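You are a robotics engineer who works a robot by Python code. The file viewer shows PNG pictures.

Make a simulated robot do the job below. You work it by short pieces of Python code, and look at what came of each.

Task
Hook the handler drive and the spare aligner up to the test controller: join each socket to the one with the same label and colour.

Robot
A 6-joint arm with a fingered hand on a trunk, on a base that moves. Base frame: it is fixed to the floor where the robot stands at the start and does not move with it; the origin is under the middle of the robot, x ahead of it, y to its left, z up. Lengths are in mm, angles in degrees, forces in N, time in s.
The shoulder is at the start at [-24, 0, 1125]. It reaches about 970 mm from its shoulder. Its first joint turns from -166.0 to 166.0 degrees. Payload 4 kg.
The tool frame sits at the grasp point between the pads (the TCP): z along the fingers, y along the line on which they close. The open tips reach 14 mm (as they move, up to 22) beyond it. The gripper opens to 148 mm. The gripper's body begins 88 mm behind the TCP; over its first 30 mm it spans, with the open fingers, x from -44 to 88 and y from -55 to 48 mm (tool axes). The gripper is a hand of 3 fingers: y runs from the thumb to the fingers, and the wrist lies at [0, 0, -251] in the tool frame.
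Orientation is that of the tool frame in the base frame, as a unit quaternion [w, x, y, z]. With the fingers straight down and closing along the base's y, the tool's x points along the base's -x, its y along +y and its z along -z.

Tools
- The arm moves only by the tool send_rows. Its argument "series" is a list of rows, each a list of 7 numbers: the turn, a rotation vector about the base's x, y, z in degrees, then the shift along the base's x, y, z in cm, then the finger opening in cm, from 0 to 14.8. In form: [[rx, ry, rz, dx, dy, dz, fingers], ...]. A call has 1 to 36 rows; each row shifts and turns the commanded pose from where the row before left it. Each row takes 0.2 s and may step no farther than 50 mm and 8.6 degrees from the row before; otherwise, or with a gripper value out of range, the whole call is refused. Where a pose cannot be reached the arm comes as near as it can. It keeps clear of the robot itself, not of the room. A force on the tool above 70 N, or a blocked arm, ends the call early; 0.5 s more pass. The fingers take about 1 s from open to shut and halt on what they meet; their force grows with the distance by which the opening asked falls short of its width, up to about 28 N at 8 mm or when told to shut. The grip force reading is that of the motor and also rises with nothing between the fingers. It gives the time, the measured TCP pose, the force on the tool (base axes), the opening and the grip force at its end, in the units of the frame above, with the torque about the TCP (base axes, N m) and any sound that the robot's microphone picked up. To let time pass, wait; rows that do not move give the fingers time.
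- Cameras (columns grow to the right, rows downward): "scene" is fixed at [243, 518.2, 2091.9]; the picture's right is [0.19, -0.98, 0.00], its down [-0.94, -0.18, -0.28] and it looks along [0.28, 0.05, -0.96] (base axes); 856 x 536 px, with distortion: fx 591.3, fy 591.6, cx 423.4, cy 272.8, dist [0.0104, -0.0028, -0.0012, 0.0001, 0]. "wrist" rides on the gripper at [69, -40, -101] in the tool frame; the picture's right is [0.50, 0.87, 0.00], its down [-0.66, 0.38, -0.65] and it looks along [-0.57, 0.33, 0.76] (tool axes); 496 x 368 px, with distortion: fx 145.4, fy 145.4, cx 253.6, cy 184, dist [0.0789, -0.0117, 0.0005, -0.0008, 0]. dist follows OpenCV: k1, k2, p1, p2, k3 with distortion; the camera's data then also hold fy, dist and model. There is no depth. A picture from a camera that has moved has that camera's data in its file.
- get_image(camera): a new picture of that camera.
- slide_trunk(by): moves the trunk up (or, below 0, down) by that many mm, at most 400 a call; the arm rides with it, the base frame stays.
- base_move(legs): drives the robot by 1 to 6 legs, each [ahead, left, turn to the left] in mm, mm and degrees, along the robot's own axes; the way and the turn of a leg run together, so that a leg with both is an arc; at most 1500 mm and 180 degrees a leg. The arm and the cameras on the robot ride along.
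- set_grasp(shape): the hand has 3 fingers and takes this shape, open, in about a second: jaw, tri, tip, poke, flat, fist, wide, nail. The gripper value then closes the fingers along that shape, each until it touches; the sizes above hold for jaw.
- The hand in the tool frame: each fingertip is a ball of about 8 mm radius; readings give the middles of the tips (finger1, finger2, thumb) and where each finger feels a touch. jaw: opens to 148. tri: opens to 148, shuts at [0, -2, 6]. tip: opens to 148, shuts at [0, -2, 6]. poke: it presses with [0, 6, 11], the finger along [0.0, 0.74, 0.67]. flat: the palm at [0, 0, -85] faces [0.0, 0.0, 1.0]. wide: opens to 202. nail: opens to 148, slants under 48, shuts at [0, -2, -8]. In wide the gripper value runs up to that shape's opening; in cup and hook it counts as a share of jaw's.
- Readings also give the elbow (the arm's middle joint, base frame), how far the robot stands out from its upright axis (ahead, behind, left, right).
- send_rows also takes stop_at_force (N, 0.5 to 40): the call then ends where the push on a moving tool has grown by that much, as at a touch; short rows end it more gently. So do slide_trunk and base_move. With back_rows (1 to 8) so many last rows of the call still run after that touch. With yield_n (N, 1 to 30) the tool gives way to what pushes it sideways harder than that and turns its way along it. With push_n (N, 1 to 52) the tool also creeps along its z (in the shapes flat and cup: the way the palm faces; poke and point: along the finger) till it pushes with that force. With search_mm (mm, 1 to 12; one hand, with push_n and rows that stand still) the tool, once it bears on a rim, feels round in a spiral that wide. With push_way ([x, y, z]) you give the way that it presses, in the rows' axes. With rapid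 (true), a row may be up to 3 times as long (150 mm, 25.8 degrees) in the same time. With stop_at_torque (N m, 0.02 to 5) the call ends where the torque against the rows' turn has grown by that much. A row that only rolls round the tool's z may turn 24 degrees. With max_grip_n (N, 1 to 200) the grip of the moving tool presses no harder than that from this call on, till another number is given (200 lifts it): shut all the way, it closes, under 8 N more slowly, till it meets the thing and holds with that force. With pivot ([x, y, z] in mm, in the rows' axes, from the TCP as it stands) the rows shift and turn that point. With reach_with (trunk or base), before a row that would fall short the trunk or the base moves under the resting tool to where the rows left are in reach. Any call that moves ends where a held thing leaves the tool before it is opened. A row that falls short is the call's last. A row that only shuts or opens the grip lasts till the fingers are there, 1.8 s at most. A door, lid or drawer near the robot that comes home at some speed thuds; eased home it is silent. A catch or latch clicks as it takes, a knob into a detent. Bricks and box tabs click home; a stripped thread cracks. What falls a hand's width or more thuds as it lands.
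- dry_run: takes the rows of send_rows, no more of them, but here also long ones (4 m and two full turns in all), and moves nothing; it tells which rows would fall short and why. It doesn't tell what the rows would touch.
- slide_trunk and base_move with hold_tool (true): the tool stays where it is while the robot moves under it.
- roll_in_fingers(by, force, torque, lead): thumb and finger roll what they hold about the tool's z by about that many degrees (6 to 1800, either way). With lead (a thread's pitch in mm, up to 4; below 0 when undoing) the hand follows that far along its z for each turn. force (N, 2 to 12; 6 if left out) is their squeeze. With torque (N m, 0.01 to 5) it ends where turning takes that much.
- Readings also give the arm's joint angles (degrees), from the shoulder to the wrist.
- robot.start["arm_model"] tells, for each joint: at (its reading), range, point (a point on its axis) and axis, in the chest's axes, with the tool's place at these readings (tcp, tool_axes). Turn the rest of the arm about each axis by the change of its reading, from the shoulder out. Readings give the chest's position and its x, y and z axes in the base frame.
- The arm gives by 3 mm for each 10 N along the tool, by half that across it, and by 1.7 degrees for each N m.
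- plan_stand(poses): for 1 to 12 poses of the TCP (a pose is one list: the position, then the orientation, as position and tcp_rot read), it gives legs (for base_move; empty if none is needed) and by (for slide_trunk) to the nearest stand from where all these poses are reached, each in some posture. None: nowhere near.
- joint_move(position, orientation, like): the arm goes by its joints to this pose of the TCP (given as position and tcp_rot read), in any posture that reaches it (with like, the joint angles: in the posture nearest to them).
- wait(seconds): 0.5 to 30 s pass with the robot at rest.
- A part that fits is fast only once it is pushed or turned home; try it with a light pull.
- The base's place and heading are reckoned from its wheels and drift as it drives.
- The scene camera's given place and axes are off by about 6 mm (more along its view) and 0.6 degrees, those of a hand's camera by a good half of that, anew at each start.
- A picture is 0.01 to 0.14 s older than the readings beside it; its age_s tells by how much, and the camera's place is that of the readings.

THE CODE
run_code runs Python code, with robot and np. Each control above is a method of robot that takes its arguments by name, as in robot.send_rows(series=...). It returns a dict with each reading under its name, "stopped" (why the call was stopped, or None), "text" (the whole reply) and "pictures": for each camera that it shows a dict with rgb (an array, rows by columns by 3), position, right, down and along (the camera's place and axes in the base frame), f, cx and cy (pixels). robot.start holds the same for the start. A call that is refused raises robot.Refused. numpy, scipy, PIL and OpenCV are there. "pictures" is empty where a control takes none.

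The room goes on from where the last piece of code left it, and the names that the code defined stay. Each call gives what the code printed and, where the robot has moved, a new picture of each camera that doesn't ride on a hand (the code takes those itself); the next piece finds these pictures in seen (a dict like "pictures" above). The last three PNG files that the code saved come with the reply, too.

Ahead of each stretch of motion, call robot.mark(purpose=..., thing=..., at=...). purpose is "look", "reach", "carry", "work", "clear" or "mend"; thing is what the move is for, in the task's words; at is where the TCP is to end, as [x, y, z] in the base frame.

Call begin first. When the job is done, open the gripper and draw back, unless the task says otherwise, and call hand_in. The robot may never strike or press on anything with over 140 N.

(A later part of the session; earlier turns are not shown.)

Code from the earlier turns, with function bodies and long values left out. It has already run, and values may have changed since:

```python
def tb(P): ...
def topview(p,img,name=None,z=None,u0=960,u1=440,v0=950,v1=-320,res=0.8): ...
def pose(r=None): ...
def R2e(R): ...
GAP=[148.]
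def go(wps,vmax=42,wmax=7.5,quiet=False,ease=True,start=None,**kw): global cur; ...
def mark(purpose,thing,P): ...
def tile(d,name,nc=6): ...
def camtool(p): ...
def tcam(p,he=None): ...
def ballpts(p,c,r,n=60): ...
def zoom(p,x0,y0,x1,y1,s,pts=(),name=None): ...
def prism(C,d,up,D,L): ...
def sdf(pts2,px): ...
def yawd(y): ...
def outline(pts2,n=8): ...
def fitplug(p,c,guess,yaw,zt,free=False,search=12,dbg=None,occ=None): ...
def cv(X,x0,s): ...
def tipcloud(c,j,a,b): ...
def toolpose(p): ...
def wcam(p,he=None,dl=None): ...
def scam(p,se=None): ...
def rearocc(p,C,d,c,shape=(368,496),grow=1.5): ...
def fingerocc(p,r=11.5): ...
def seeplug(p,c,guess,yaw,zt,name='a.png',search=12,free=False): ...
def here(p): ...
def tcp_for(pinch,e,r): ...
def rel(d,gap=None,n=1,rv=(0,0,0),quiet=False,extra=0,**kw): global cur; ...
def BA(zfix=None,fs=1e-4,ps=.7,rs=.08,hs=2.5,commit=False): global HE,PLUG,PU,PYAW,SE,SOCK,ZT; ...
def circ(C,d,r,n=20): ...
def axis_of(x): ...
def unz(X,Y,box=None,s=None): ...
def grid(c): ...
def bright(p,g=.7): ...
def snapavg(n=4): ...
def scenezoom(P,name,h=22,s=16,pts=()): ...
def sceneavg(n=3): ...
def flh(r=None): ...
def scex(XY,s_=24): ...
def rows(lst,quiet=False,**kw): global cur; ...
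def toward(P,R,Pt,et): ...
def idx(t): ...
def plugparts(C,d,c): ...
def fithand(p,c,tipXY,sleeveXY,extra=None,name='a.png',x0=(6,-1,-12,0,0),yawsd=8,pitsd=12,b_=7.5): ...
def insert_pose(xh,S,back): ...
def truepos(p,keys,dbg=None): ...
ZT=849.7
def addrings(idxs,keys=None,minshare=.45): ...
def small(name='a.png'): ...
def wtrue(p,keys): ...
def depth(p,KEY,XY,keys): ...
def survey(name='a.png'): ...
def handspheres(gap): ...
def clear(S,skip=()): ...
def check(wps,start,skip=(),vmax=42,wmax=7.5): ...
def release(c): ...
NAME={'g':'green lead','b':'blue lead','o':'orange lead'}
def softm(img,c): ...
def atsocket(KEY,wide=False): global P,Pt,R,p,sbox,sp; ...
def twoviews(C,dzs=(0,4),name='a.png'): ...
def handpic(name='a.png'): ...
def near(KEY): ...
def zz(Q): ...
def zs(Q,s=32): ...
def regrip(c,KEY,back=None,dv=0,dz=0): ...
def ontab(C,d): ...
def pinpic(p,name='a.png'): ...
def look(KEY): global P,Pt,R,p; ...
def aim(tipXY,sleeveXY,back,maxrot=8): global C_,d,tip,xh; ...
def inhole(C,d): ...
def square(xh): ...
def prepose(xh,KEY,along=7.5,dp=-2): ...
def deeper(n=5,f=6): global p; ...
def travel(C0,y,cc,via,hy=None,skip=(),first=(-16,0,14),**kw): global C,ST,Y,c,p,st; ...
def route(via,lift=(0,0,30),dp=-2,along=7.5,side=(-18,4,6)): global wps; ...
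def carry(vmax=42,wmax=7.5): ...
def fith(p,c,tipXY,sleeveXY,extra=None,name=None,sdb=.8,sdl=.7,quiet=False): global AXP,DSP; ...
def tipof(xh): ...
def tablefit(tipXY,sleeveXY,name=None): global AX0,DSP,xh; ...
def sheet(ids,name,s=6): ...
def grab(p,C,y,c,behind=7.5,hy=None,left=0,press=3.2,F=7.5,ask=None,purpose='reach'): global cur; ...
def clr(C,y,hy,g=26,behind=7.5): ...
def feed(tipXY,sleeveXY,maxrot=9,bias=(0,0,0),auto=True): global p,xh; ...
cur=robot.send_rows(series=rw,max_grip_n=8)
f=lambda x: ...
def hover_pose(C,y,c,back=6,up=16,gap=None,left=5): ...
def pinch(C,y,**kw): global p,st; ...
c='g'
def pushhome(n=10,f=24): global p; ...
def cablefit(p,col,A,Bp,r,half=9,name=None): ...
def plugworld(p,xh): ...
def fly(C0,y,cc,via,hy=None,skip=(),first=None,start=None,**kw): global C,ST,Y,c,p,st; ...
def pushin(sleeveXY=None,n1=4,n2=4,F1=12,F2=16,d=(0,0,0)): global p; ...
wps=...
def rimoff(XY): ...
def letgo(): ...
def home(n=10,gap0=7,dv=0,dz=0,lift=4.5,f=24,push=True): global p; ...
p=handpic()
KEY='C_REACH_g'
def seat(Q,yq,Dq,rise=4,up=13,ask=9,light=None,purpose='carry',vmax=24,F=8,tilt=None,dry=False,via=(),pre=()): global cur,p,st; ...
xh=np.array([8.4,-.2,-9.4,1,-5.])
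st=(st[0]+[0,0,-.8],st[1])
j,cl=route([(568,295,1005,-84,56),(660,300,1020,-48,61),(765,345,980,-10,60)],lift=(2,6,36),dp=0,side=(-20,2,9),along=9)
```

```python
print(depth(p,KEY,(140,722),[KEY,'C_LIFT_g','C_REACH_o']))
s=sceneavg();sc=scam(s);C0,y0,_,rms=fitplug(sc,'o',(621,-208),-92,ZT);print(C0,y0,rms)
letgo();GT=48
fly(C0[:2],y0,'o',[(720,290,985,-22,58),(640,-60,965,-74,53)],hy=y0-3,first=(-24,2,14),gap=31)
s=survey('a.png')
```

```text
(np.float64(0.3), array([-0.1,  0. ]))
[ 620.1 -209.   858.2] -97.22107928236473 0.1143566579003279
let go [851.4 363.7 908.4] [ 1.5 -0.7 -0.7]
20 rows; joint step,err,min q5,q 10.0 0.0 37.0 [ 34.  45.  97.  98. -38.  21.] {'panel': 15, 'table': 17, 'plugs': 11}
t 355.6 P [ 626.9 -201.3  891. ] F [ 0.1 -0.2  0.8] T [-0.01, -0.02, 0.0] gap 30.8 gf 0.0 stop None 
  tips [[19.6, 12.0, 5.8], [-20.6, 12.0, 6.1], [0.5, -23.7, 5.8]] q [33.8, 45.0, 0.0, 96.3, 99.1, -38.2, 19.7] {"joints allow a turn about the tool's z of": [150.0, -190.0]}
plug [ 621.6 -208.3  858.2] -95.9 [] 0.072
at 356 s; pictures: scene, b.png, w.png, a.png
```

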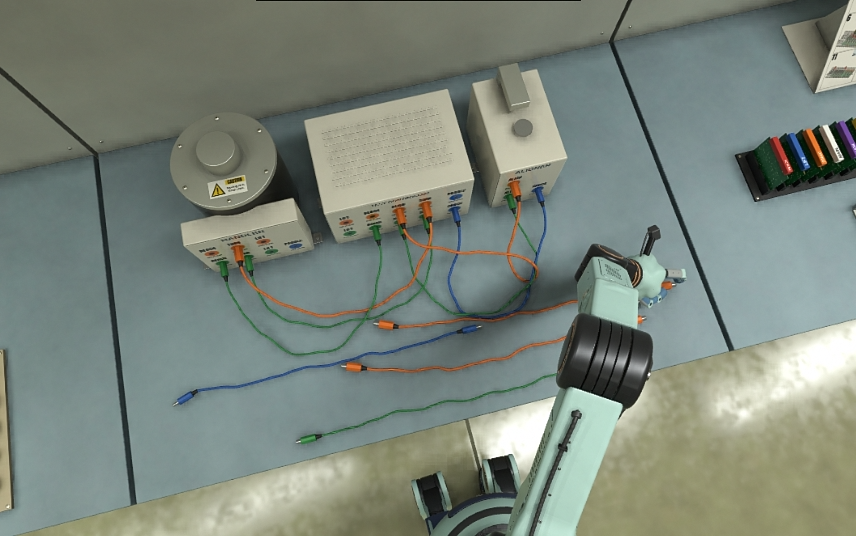

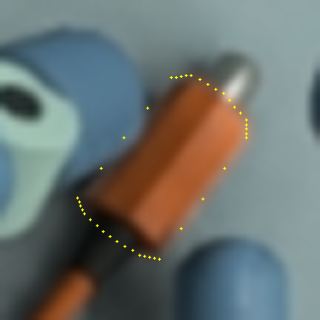

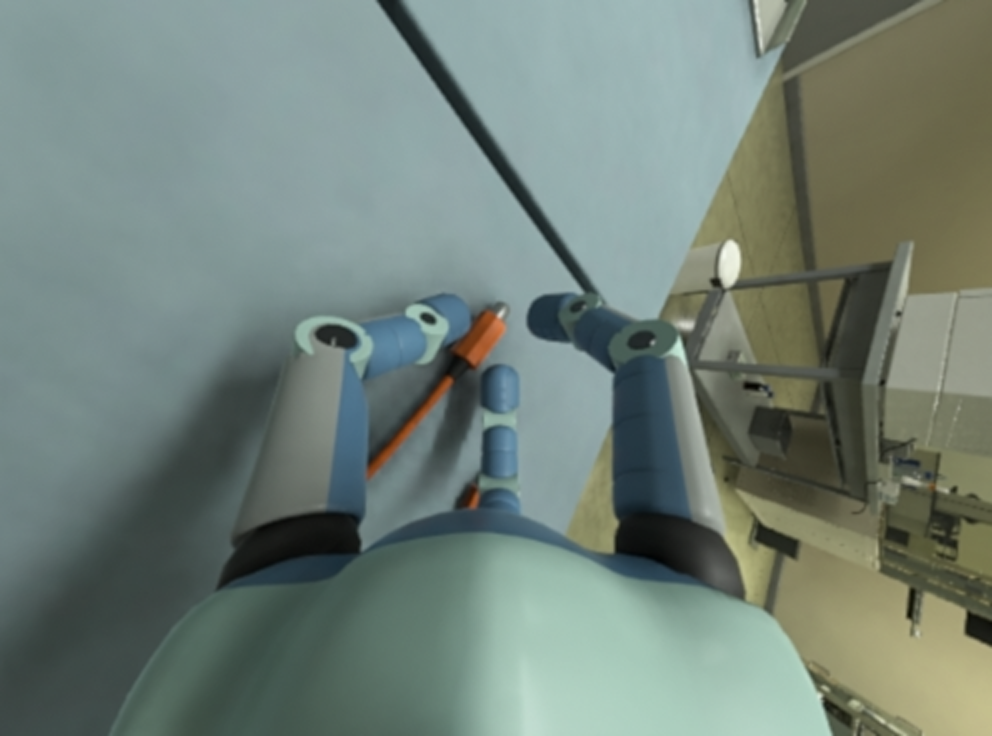

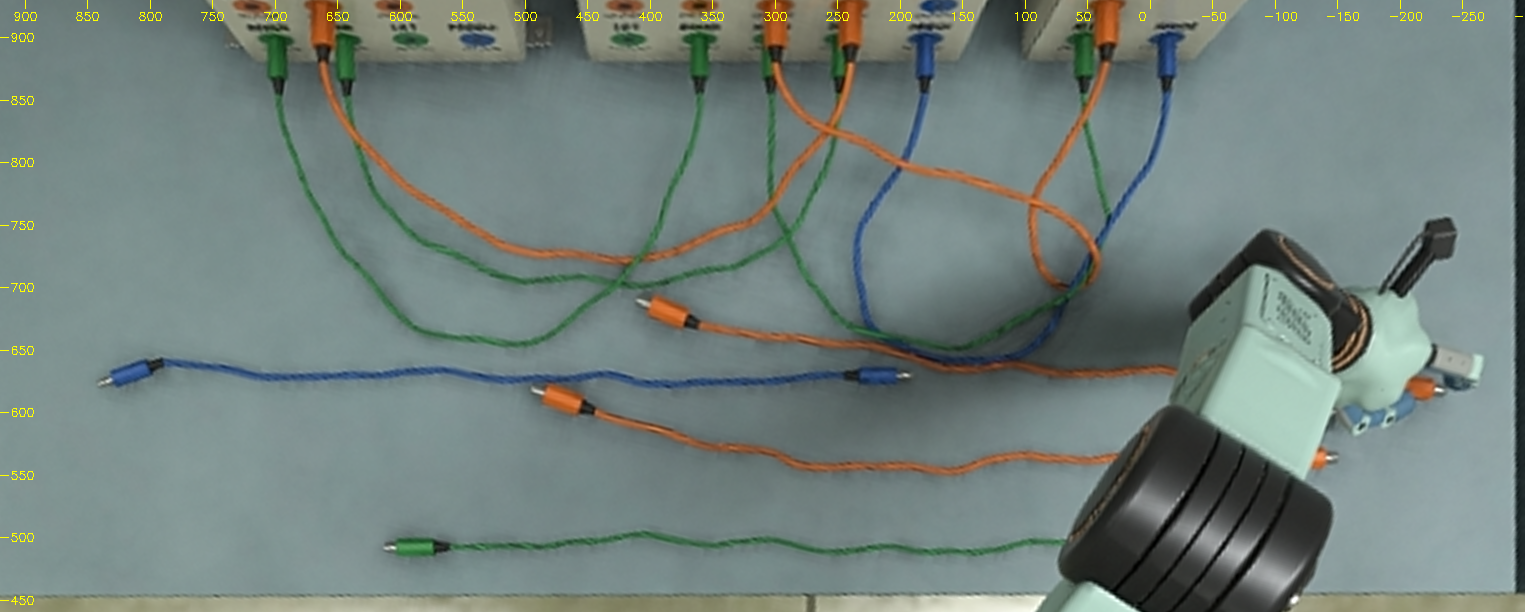

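```python
KEY='C_REACH_o';GAP[0]=28;GT=49
pinch(np.array([621.4,-210.3,858.2]),-96,hy=-98,ask=19.5,press=3.8,F=8,behind=8.5)
```

```text
t 357.2 P [ 621.1 -202.1  867.4] F [ 1.2 -0.2  5.4] T [-0.1, -0.07, 0.01] gap 23.2 gf 8.2 stop None 
  tips [[9.8, 5.4, 3.2], [-11.7, 9.1, 3.8], [1.1, -16.6, 4.3]] q [34.0, 47.3, 0.0, 98.1, 90.1, -37.4, 27.6] {'touch': [[7.2, 5.8, 10.9], [-9.9, 3.3, 4.1], [-2.9, -12.7, 6.1]], "joints allow a turn about the tool's z of": [140.0, -200.0]}
tips flh [array([9.3, 0.2, 7. ]), array([ -0.3, -13.7,  -6.7]), array([-1. , 14.9, -8.5])] touch [array([14.2, -1.4,  0.7]), array([-0.9, -7.8, -8. ]), array([ -0.5,   9.5, -10.7])]
at 357 s; pictures: scene, a.png
```

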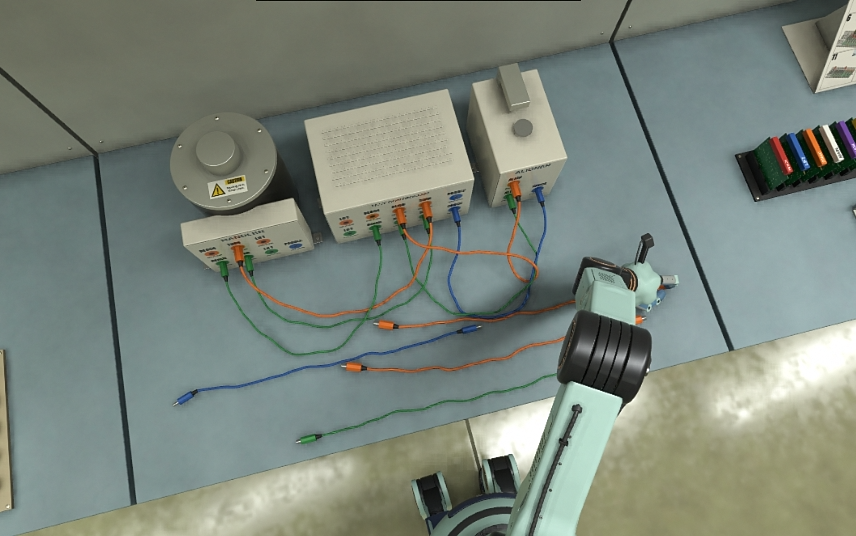

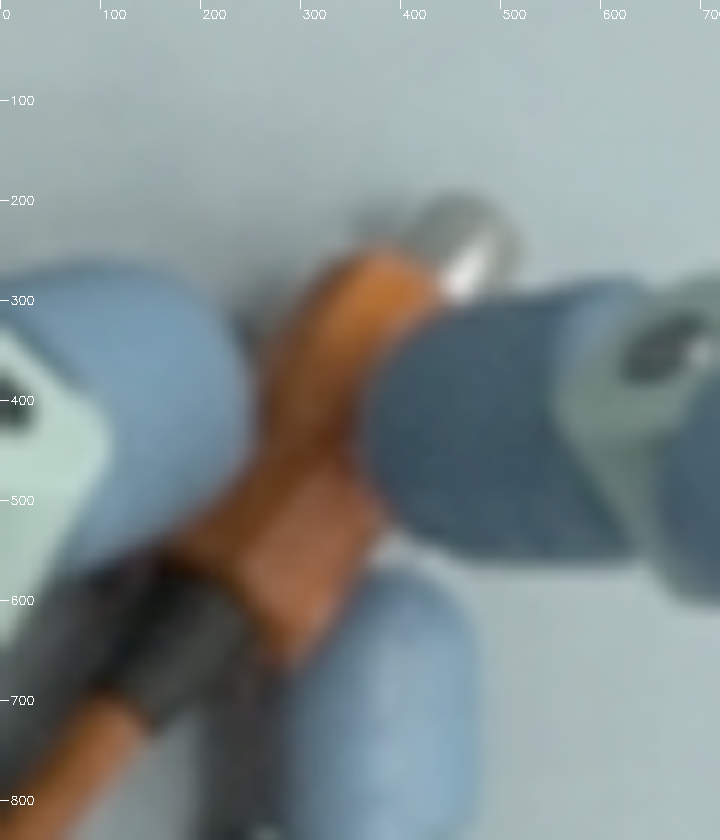

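```python
tablefit((466,243),(118,712),'b.png');print(plugworld(p,xh))
xh=np.array([xh[0],xh[1],xh[2]-.8,xh[3]-1,-3.]);GAP[0]=12.5
j,cl=route([(680,-130,1010,-62,58),(712,50,1050,-26,62),(738,250,1042,-6,60),(795,355,1005,-1,57)],lift=(3,2,34),dp=0,side=(-18,1,7),along=9)
if j[0]<26 and j[1]<1 and cl['panel']>4 and cl['plugs']>2:
    mark('carry',NAME[c],wps[-1][0]);go(wps,42,8,start=st,max_grip_n=9);flh();look(KEY)
```

```text
centre [ 6.7  0.8 -8.7] yaw,pitch [3.4 3.9] dSP 0.9 nose [30.9  2.3 -7.1] axis at pinch [ 0.4 -9.2] from rear 8.6 res [-0.2  0.2  0.2 -0.2  0.5  0.7  0.3  0.3  0.8 -0.1  0.2]
(array([ 622.2, -207.9,  857.3]), array([-0.1, -1. ,  0. ]))
[843.6 364.7 979.4] [-2.4 56.   0. ]
25 rows; joint step,err,min q5,q 13.0 0.0 30.0 [-12.  28. 117.  26. -30.  44.] {'panel': 18, 'table': 7, 'plugs': 18}
t 362.9 P [844.8 367.9 977.5] F [-0.3 -0.3  0.4] T [0.05, 0.01, -0.02] gap 18.3 gf 4.3 stop None 
  tips [[9.8, 5.4, 3.2], [-11.8, 7.9, 4.7], [0.0, -17.0, 6.2]] q [-12.0, 28.4, 0.0, 116.5, 26.1, -30.3, 43.8] {'touch': [None, [-9.8, 3.9, 5.3], [-1.9, -10.7, 5.0]], "joints allow a turn about the tool's z of": [130.0, -210.0]}
tips flh [array([9.3, 0.2, 7. ]), array([ -0. , -12.7,  -7.8]), array([ -0.2,  14.7, -10.5])] touch [None, array([ 0.3, -8.3, -8.4]), array([-0.2,  8.3, -8.6])]
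true [844.1 365.9 977. ] [-0.5 -0.5 -0.4] ['C_REACH_o', 'C_LIFT_o'] [ 0.4 -0.3 -0.2  0.2]
at 363 s; pictures: scene, b.png, a.png
```

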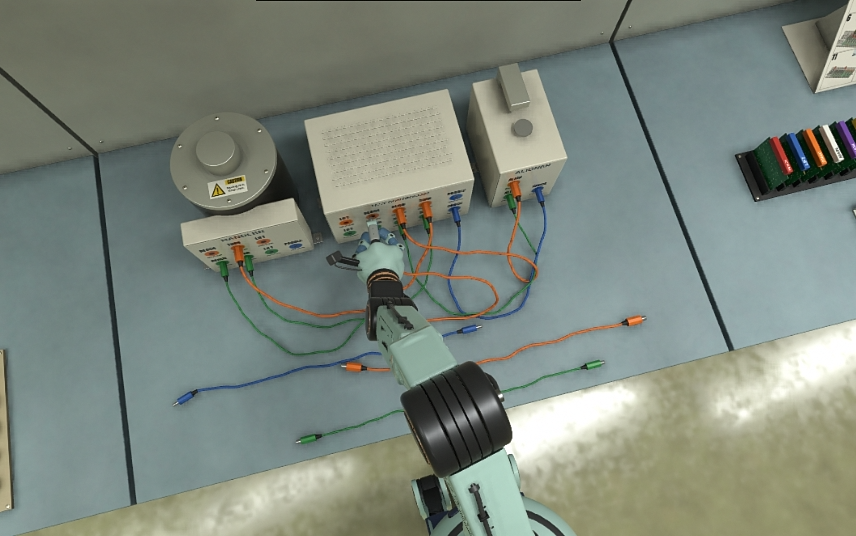

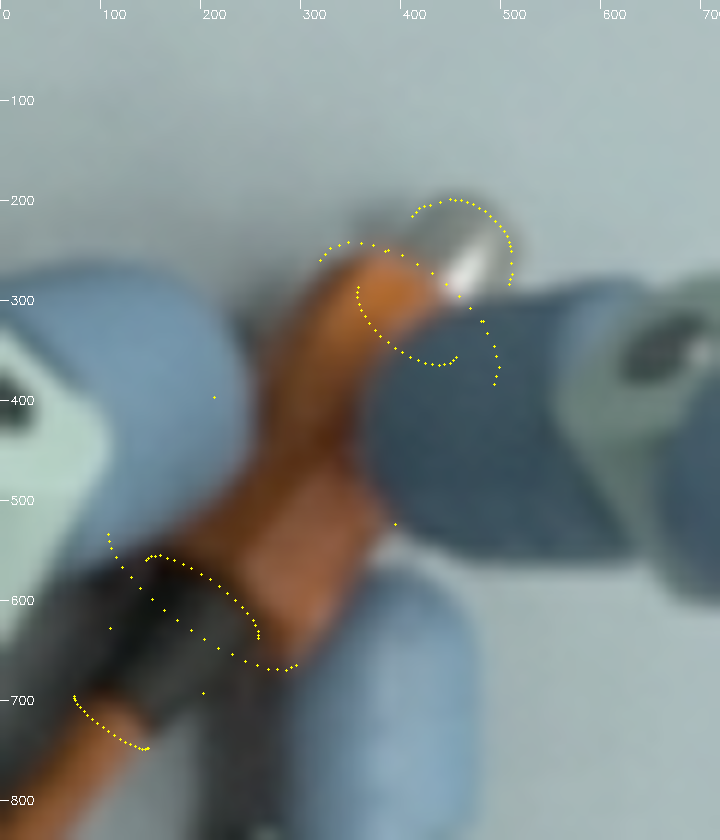

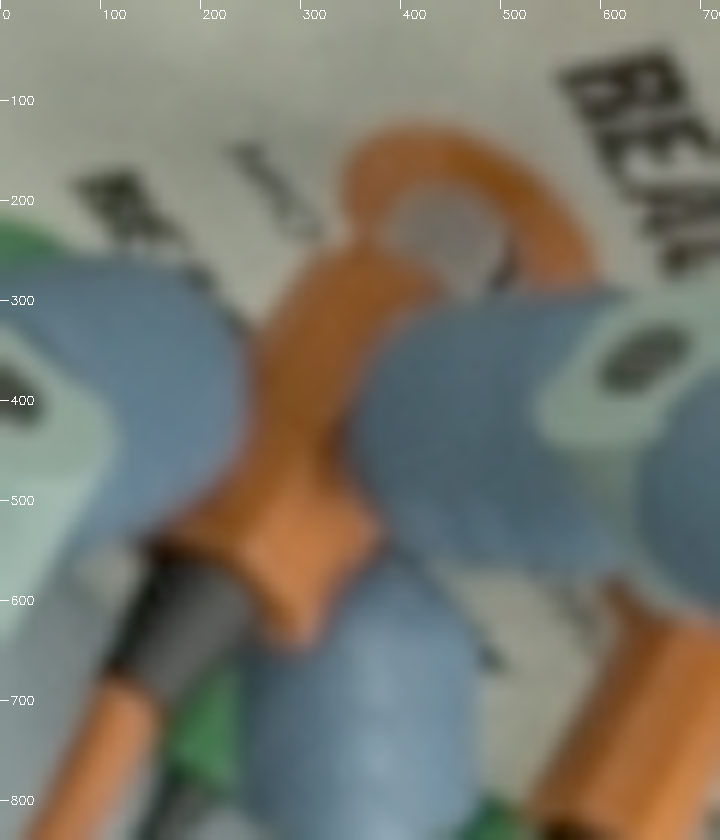

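```python
AX0=np.array([.7,-9.8]);feed((447,234),(130,692))
```

```text
centre [  8.2   1.2 -10. ] yaw,pitch [ 2.7 -0.6] dSP 0.0 nose [ 32.4   2.4 -10.2] axis at pinch [ 0.9 -9.9] from rear 7.1 res [ 0.   0.   0.1  0.   0.2 -0.1  0.3 -0.   0. ]
tip-S [-3.5  5.7  4.9] dir [1.0, 0.01, 0.04] move [ 1.8 -4.5 -3.1] [ 0.  0. -0.]
t 364.4 P [849.2 360.2 973.9] F [-2.3  0.8 -0.5] T [-0.02, -0.0, 0.03] gap 19.8 gf 4.1 stop None 
  tips [[10.7, 4.8, 3.0], [-11.8, 7.9, 4.7], [-0.9, -16.5, 4.5]] q [-10.9, 29.3, 0.0, 115.6, 24.3, -30.0, 45.0] {'touch': [None, [-10.1, 2.4, 5.6], [-2.3, -11.7, 5.1]], "joints allow a turn about the tool's z of": [120.0, -210.0]}
tips flh [array([9.4, 1.2, 7.5]), array([ -0. , -12.7,  -7.8]), array([-1.8, 13.8, -9.9])] touch [None, array([-0.1, -7.1, -9.4]), array([-0.6,  9. , -9.3])]
at 365 s; pictures: scene, a.png
```

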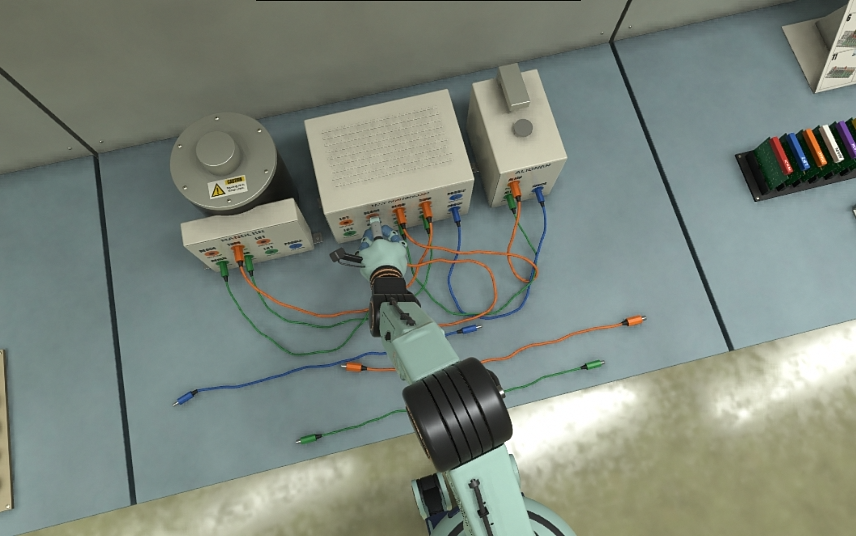

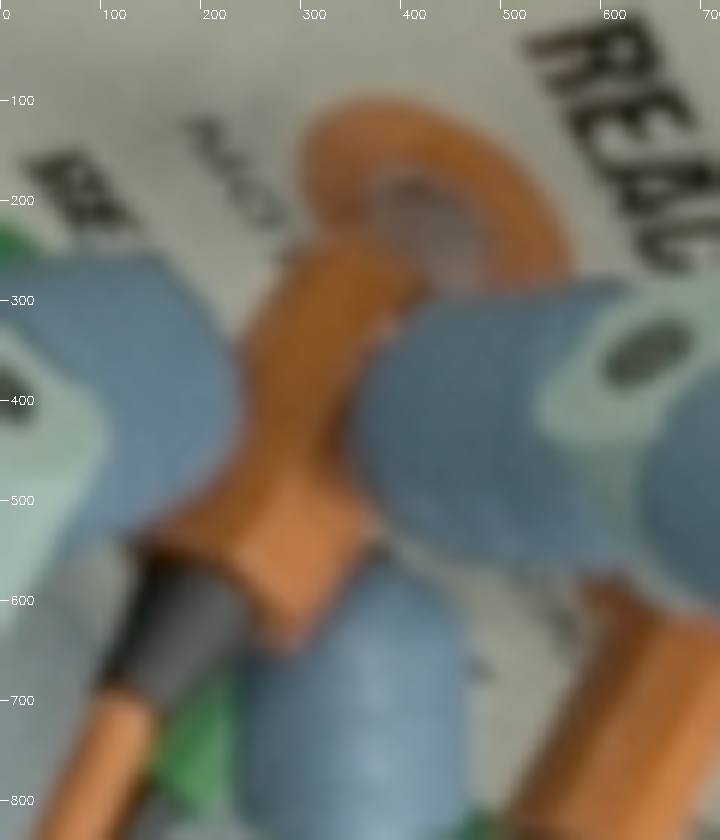

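```python
pushin((126,698),n1=4,n2=5,d=(0,1,.8))
```

```text
depth (np.float64(10.8), array([-0.7,  0.4]))
t 366.8 P [855.2 361.9 977.1] F [-5.5  0.3  1. ] T [0.0, 0.05, 0.04] gap 18.8 gf 12.0 stop None 
  tips [[5.9, 3.1, 1.9], [-12.7, 7.5, 4.6], [-0.4, -16.7, 5.5]] q [-11.0, 29.5, 0.0, 114.5, 25.2, -29.2, 44.0] {'touch': [[2.3, 4.1, 9.3], [-9.7, 4.2, 5.2], [-2.2, -10.7, 5.7]], "joints allow a turn about the tool's z of": [130.0, -210.0]}
tips flh [array([5.5, 0.3, 4.2]), array([ -0.7, -12.8,  -8.6]), array([ -0.8,  14.3, -10.3])] touch [array([ 9.9, -2.4, -2.4]), array([ 0.4, -8.5, -8.2]), array([ 0.2,  8.2, -9.2])]
t 368.1 P [861.1 362.  975.4] F [-13.1   0.6   4.8] T [0.02, 0.0, 0.01] gap 19.1 gf 15.8 stop None 
  tips [[4.6, 3.2, 1.5], [-12.7, 7.5, 4.6], [-0.4, -16.7, 5.5]] q [-10.9, 30.3, 0.0, 112.9, 25.5, -28.4, 43.5] {'touch': [[1.8, 1.6, 8.7], [-11.4, 3.3, 4.0], [-1.8, -11.5, 5.2]], "joints allow a turn about the tool's z of": [130.0, -210.0], 'heard': 'snap'}
tips flh [array([ 4.6, -0.5,  3.6]), array([ -0.7, -12.8,  -8.6]), array([ -0.8,  14.3, -10.3])] touch [array([ 8.4, -0.5, -3.4]), array([-1.8, -8.6, -9. ]), array([-0.2,  9.1, -9. ])]
HOME C_REACH_o 13
at 368 s; pictures: scene, b.png, a.png
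```

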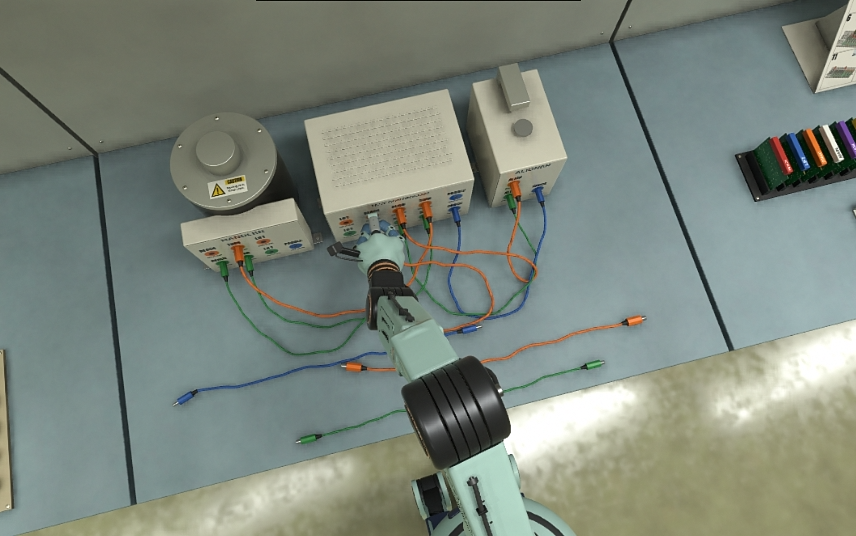

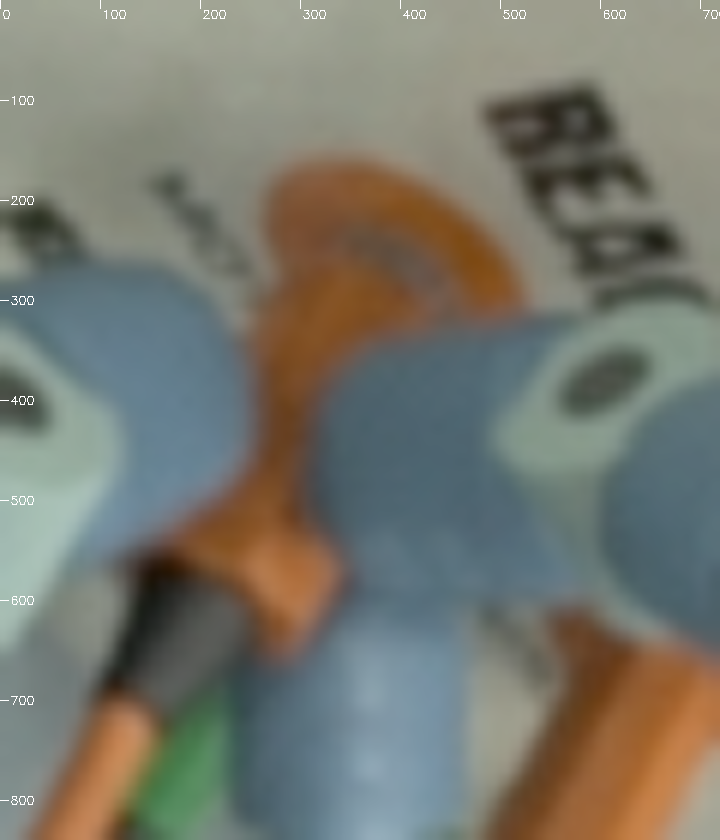

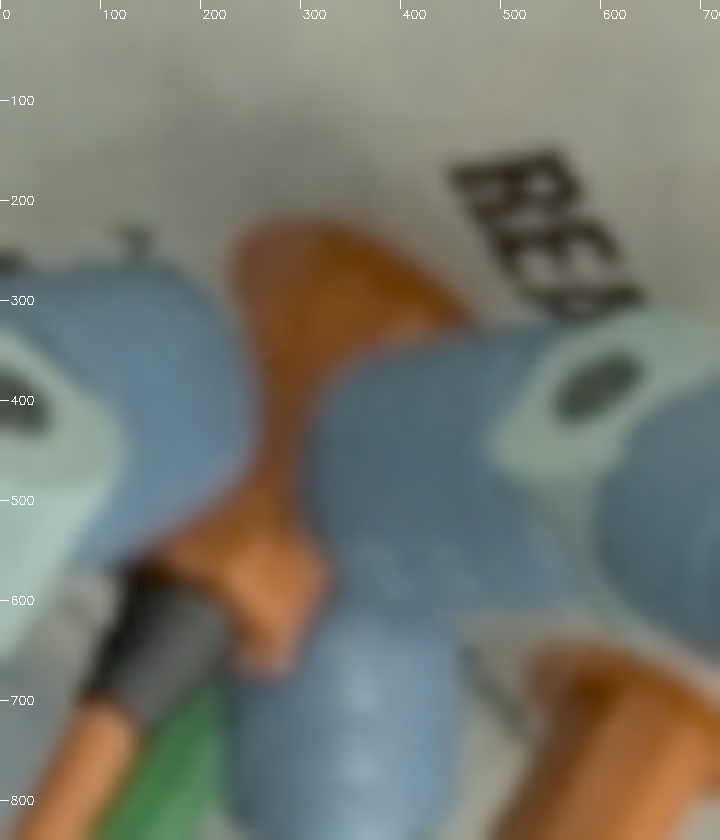

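```python
print(depth(p,KEY,(115,712),['C_LIFT_o','C_LIFT_g']))
letgo();GT=44
fly((682,386),71,'o',[(765,368,1010,24,55),(690,368,950,60,47)],hy=70,first=(-22,1,16),gap=31,up=24)
w=wcam(p);o=topview(w,w['rgb'],'a.png',z=ZT+3,u0=780,u1=560,v0=500,v1=260,res=.25)
```

```text
(np.float64(-0.5), array([ 0.1, -0. ]))
let go [852.4 360.9 978. ] [0.3 0.2 0.1]
14 rows; joint step,err,min q5,q 22.0 0.0 28.0 [  10.   33.  118. -105.  -47.   96.] {'panel': 14, 'table': 23, 'plugs': 10}
t 372.2 P [678.7 377.3 896.9] F [0.1 0.2 0. ] T [-0.0, -0.01, 0.01] gap 30.8 gf 0.0 stop None 
  tips [[19.8, 10.8, 6.6], [-20.0, 12.0, 6.3], [-0.7, -23.3, 6.1]] q [9.8, 33.1, 0.0, 118.2, -104.4, -46.9, 96.0] {"joints allow a turn about the tool's z of": [70.0, -270.0]}
plug [680.2 385.4 858.2] 66.5 [] 0.054
at 372 s; pictures: scene, b.png, w.png, a.png
```

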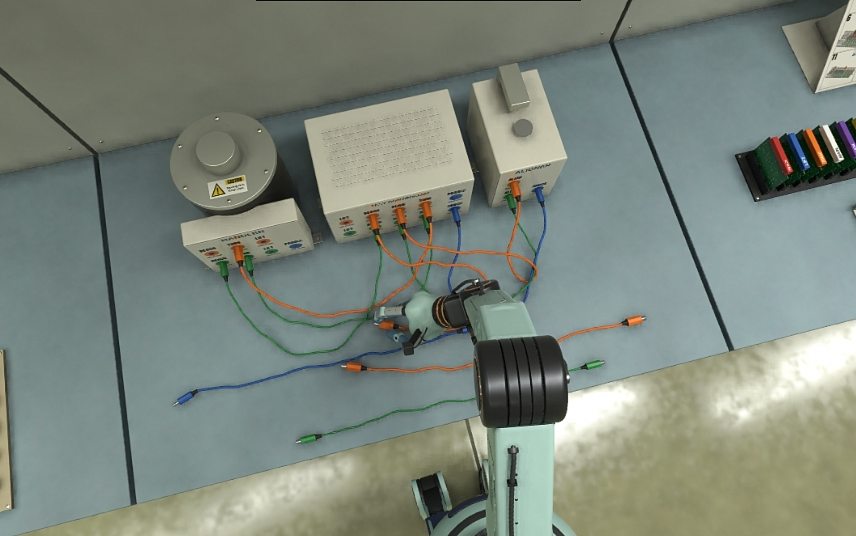

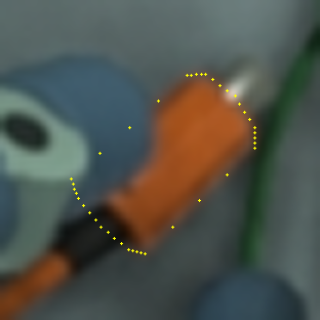

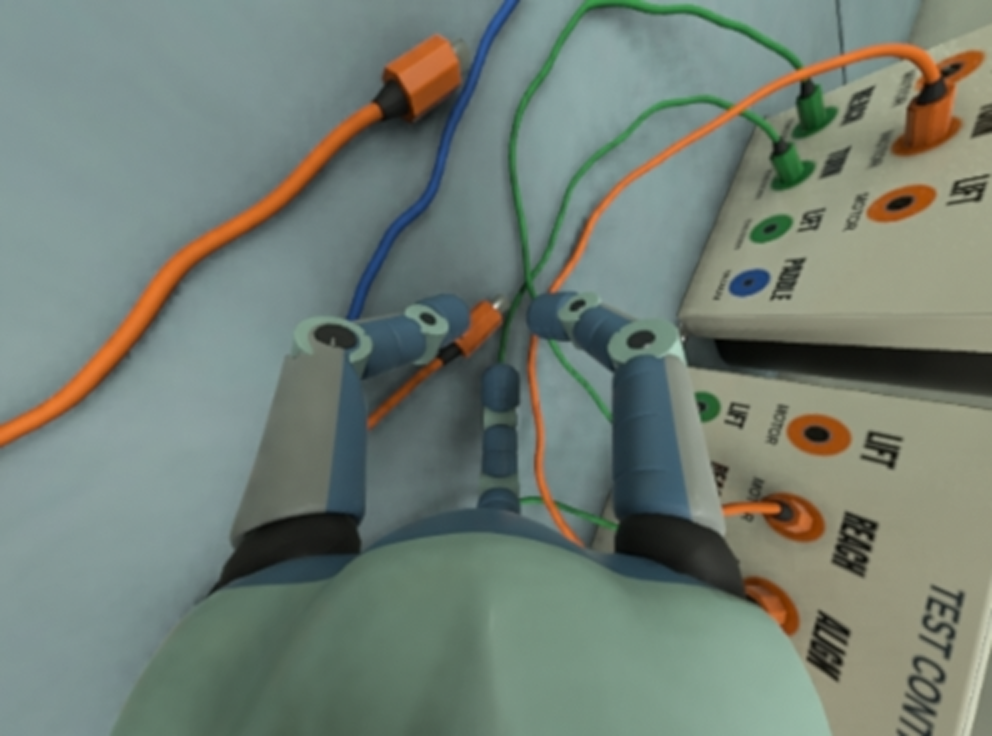

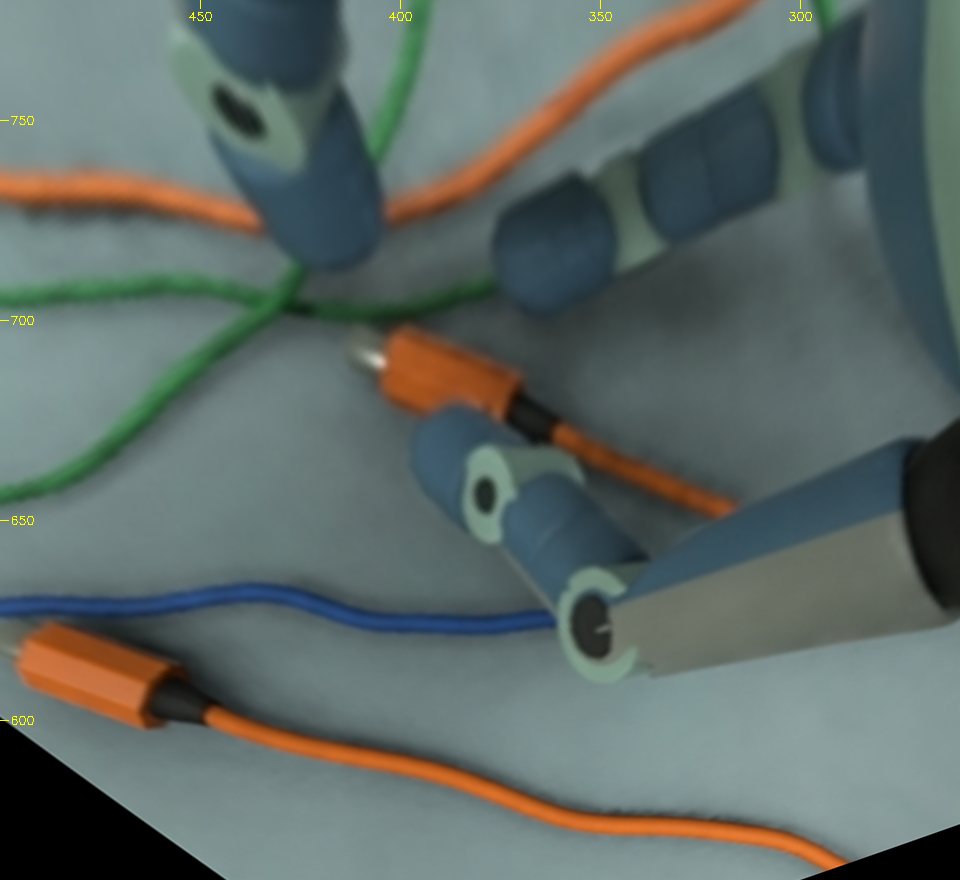

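```python
KEY='H_REACH_o';GAP[0]=28;GT=47
pinch(np.array([680.8,386.8,858.2]),67,hy=65,ask=19.5,press=3.8,F=8,behind=8.5)
```

```text
t 374.0 P [676.9 380.4 868.2] F [-0.6  1.1 11.4] T [0.17, -0.02, -0.02] gap 22.0 gf 8.0 stop None 
  tips [[10.5, 5.8, 2.7], [-11.9, 10.2, 3.9], [0.5, -17.0, 3.8]] q [10.1, 37.9, 0.0, 120.1, -92.3, -47.6, 86.1] {'touch': [[8.3, 6.8, 11.6], [-10.2, 4.6, 4.9], [-3.0, -13.4, 7.9]], "joints allow a turn about the tool's z of": [80.0, -250.0]}
tips flh [array([9.4, 0.2, 8. ]), array([ -0. , -14.8,  -6.5]), array([-1.8, 15. , -8.7])] touch [array([15.6, -1.7,  1.5]), array([-0. , -9.1, -8.2]), array([  0.7,  10.1, -12.2])]
at 374 s; pictures: scene, a.png
```

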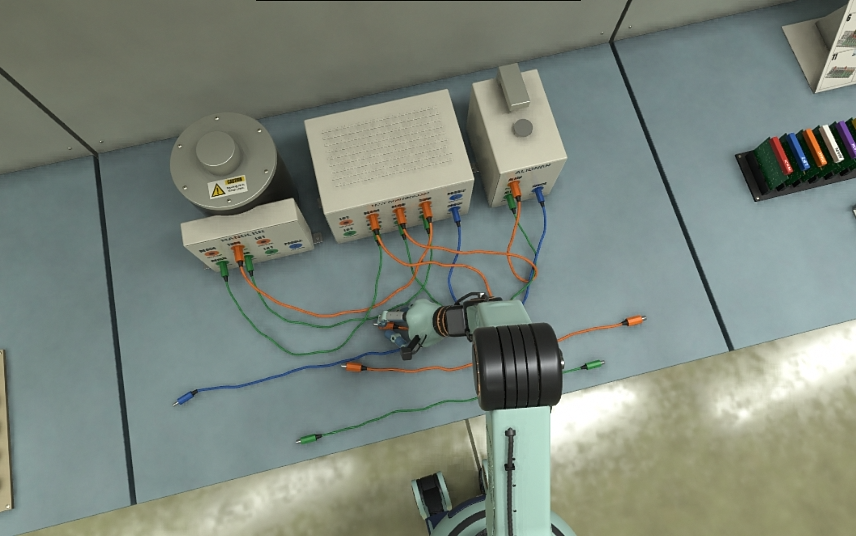

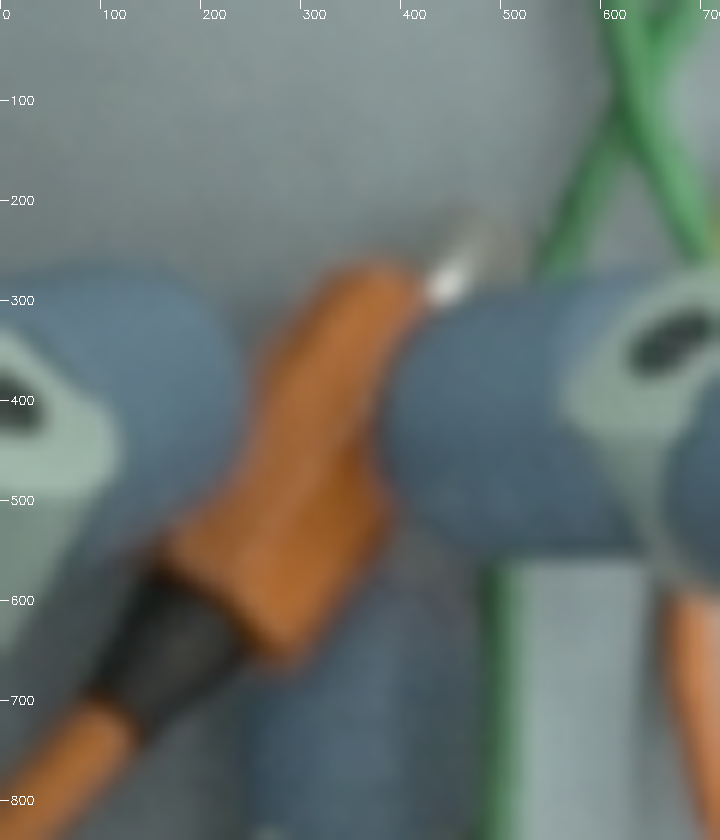

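```python
tablefit((460,262),(112,718),'b.png');print(plugworld(p,xh))
xh=np.array([xh[0],xh[1],xh[2]-.8,xh[3]+1,-3.]);GAP[0]=12.5
j,cl=route([(668,490,985,60,54),(695,655,1010,38,56),(772,700,1003,8,56)],lift=(-2,3,36),dp=0,side=(-18,3,6),along=9)
if j[0]<26 and j[1]<1 and cl['panel']>4 and cl['plugs']>2:
    mark('carry',NAME[c],wps[-1][0]);go(wps,40,8,start=st,max_grip_n=9);flh();look(KEY)
```

```text
centre [ 5.9  0.9 -8.2] yaw,pitch [3.4 5.4] dSP -0.5 nose [28.5  2.2 -6. ] axis at pinch [ 0.5 -8.7] from rear 9.4 res [ 0.2 -0.1 -0.1  0.1  0.5  0.9  0.3  0.4 -0.5 -0.5 -0.1]
(array([678. , 385.5, 857.1]), array([ 0.4,  0.9, -0. ]))
[845.7 691.7 978.9] [-4.4 56.   0. ]
17 rows; joint step,err,min q5,q 21.0 0.0 27.0 [-44.  48.  78.  92. -42.  -5.] {'panel': 16, 'table': 8, 'plugs': 15}
t 378.1 P [844.2 694.1 977.6] F [-0.3 -0.6 -0.9] T [-0.03, -0.03, 0.01] gap 20.7 gf 4.2 stop None 
  tips [[9.7, 5.5, 3.5], [-11.3, 8.4, 4.1], [-0.6, -16.9, 6.0]] q [-44.6, 48.2, 0.0, 77.4, 91.4, -42.3, -4.3] {'touch': [None, [-9.9, 3.4, 4.2], [-3.4, -11.2, 5.0]], "joints allow a turn about the tool's z of": [170.0, -160.0]}
tips flh [array([9.5, 0.1, 6.8]), array([ -0.1, -12.9,  -6.9]), array([ -0.6,  14.3, -10.8])] touch [None, array([-0.8, -7.9, -8. ]), array([-1.1,  8. , -9.8])]
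true [843.5 692.7 978.2] [-0.1 -1.8  1.1] ['H_REACH_o'] [0.2 0.2]
at 378 s; pictures: scene, b.png, a.png
```

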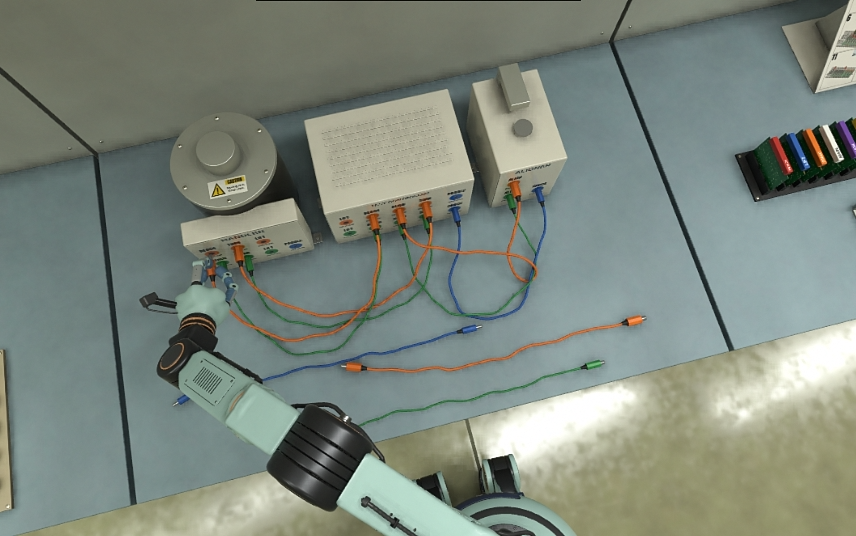

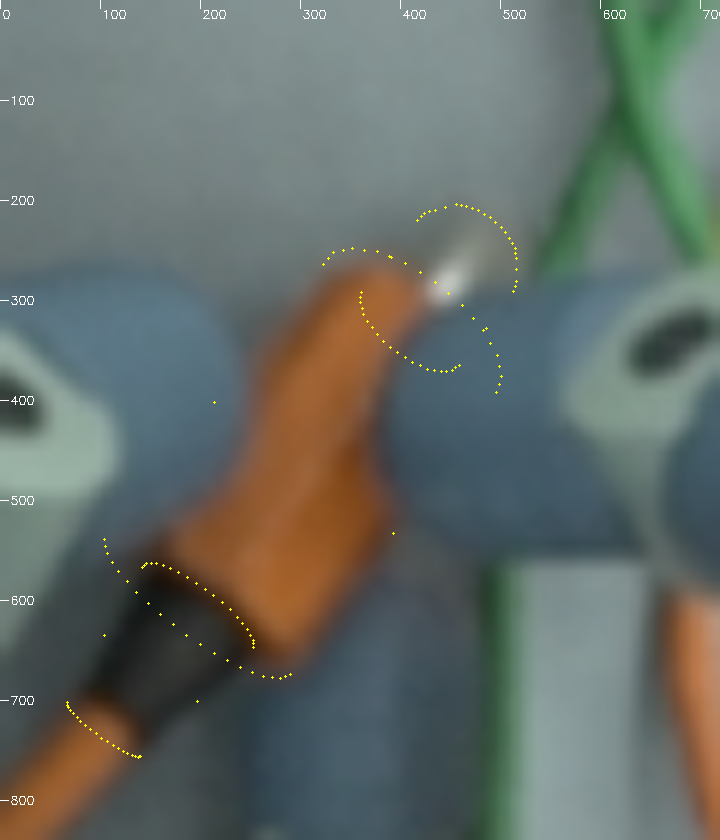

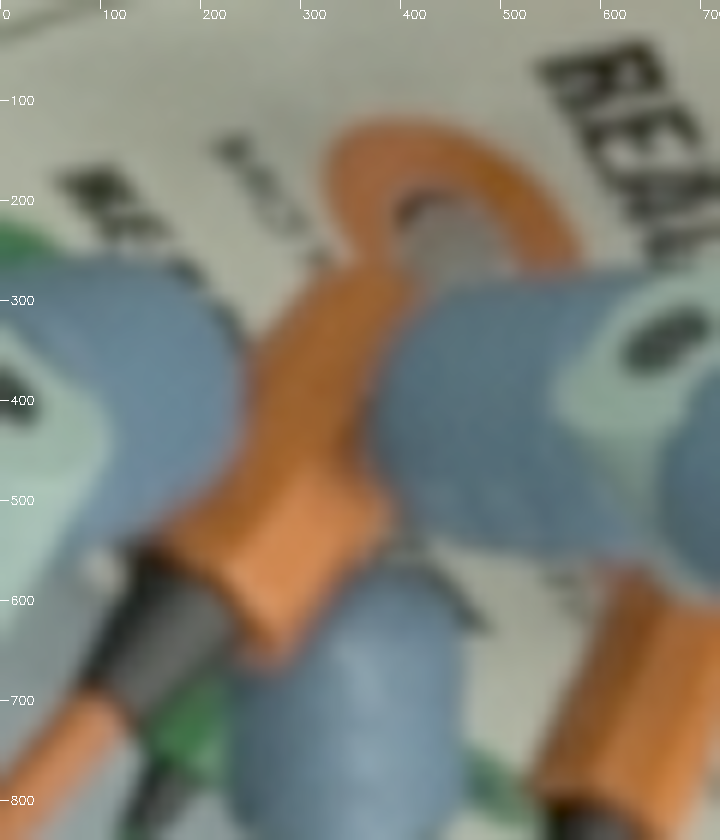

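```python
AX0=np.array([.5,-9.6]);feed((456,255),(102,705))
```

```text
centre [ 6.5  1.2 -9.2] yaw,pitch [2.9 5.8] dSP 0.1 nose [29.2  2.4 -6.9] axis at pinch [ 0.9 -9.8] from rear 8.8 res [ 0.1  0.1  0.1  0.1  0.5 -0.3  0.3  0.4  0.1]
tip-S [-7.   4.9  9.7] dir [0.99, -0.02, 0.15] move [ 6.8 -4.4 -2.8] [-0.   8.9  1.4]
t 379.7 P [856.2 688.6 973.8] F [-3.6  0.8  0.6] T [0.02, 0.0, 0.03] gap 20.8 gf 8.9 stop None 
  tips [[12.0, 6.0, 3.0], [-13.5, 8.4, 5.0], [-0.6, -16.9, 6.0]] q [-41.6, 48.3, 0.0, 72.0, 109.1, -37.4, -24.0] {'touch': [[8.2, 5.0, 12.4], [-10.8, 3.1, 3.9], [-1.1, -11.3, 4.6]], "joints allow a turn about the tool's z of": [190.0, -140.0]}
tips flh [array([10.5,  0.8,  8.9]), array([ -0.5, -14. ,  -9. ]), array([ -0.6,  14.3, -10.8])] touch [array([15.7, -0.2,  0.2]), array([-1.6, -8.1, -8.6]), array([-0.3,  9.2, -8. ])]
at 380 s; pictures: scene, a.png
```

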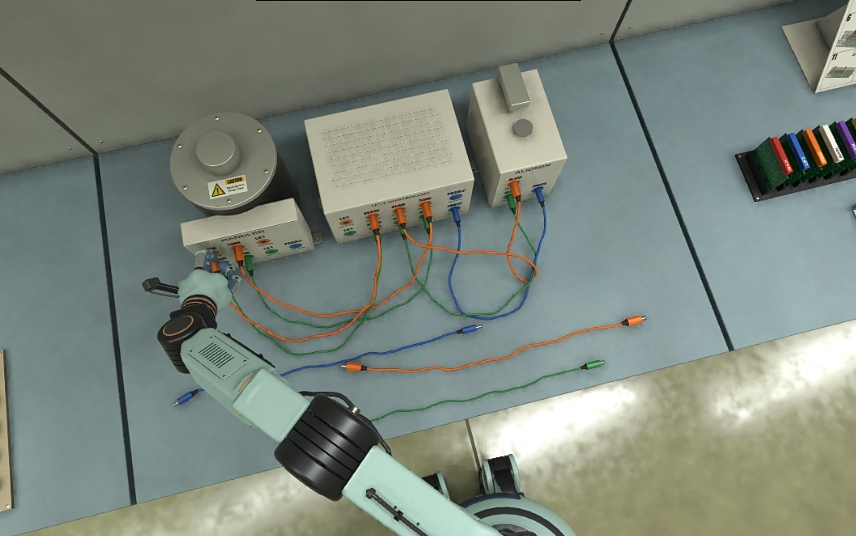

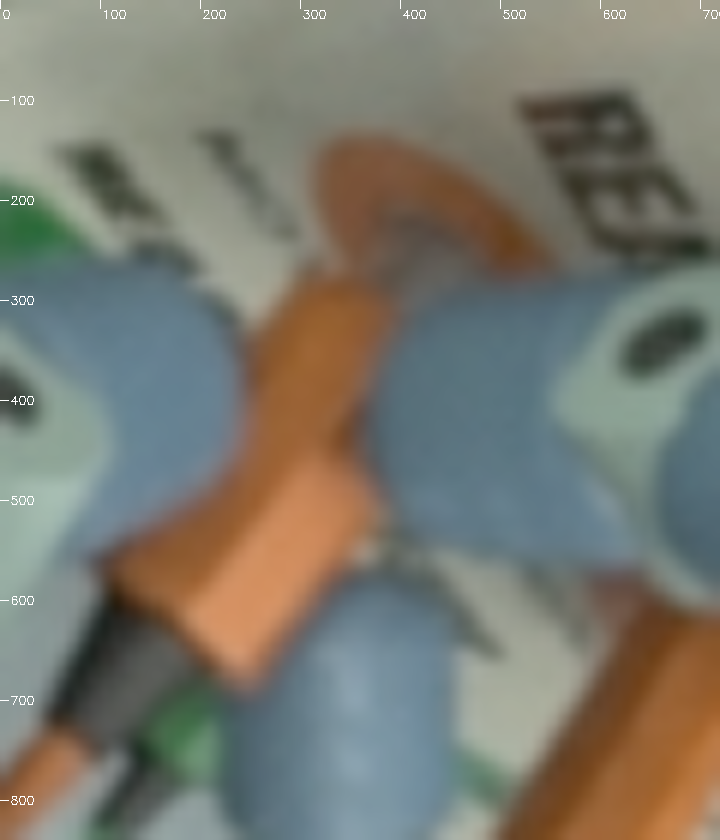

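```python
print(depth(p,KEY,(68,738),[KEY]),R2e(pose()[1]),truepos(p,[KEY]))
AX0=np.array([.4,-10.3]);xh=fith(p,c,(425,278),(68,738))
```

```text
(np.float64(8.9), array([ 1.6, -0.9])) [-2.7 47.6 -0.3] (array([856.7, 688.4, 973.1]), array([0., 0., 0.]), [], array([], dtype=float64))
centre [  3.2   1.3 -10.4] yaw,pitch [3.7 6.3] dSP 0.1 nose [25.9  2.8 -7.9] axis at pinch [  1.1 -10.7] from rear 12.1 res [ 0.1  0.2  0.2  0.1  0.9 -0.5  0.4  0.4  0.1]
at 380 s; pictures: none, as the robot has not moved
```

```python
g=GAP[0]
rows([([1.7,0,0.1],g,[0,-1.8,0])]*4,max_grip_n=13);p=handpic('b.png');F=tb(cur['contact_force'])
if cur.get('heard')!='snap' and F[0]>-11 and abs(F[2])<3.5 and pose()[0][0]<862:
    rows([([2,0,-.3],g-3.5)]*4,max_grip_n=17);p=handpic()
print(cur.get('heard'))
```

```text
t 380.8 P [859.6 688.8 974.7] F [-7.   1.4  1.6] T [0.0, 0.03, 0.03] gap 21.1 gf 13.2 stop None 
  tips [[7.7, 4.3, 0.7], [-10.5, 8.3, 4.0], [-0.1, -15.8, 4.0]] q [-42.4, 48.8, 0.0, 75.3, 94.3, -38.7, -9.5] {'touch': [[4.1, 3.8, 10.3], [-8.8, 3.8, 2.9], [-1.3, -11.5, 4.6]], "joints allow a turn about the tool's z of": [180.0, -160.0]}
tips flh [array([5.9, 0.1, 6.6]), array([  0.2, -12.4,  -6.4]), array([-1.6, 13.6, -8.8])] touch [array([11.5, -1.2, -1.8]), array([-1.1, -7.7, -6.3]), array([-0.5,  9.3, -8.3])]
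t 381.9 P [865.1 688.1 976.1] F [-12.3   0.4   6.2] T [0.02, 0.06, -0.03] gap 21.0 gf 17.2 stop None 
  tips [[3.3, 2.7, -0.3], [-8.0, 8.6, 2.3], [-0.1, -15.8, 4.0]] q [-42.1, 49.4, 0.0, 73.9, 94.9, -38.6, -10.7] {'touch': [[1.8, -0.2, 8.2], [-7.9, 3.9, 8.8], [-2.6, -10.9, 5.0]], "joints allow a turn about the tool's z of": [180.0, -160.0]}
tips flh [array([ 2.3, -0.7,  3.5]), array([  0.3, -11.4,  -3.5]), array([-1.6, 13.6, -8.8])] touch [array([ 7.4,  1.1, -3.8]), array([ 4.1, -7.3, -9.2]), array([-0.6,  8.1, -9.2])]
None
at 382 s; pictures: scene, b.png, a.png
```

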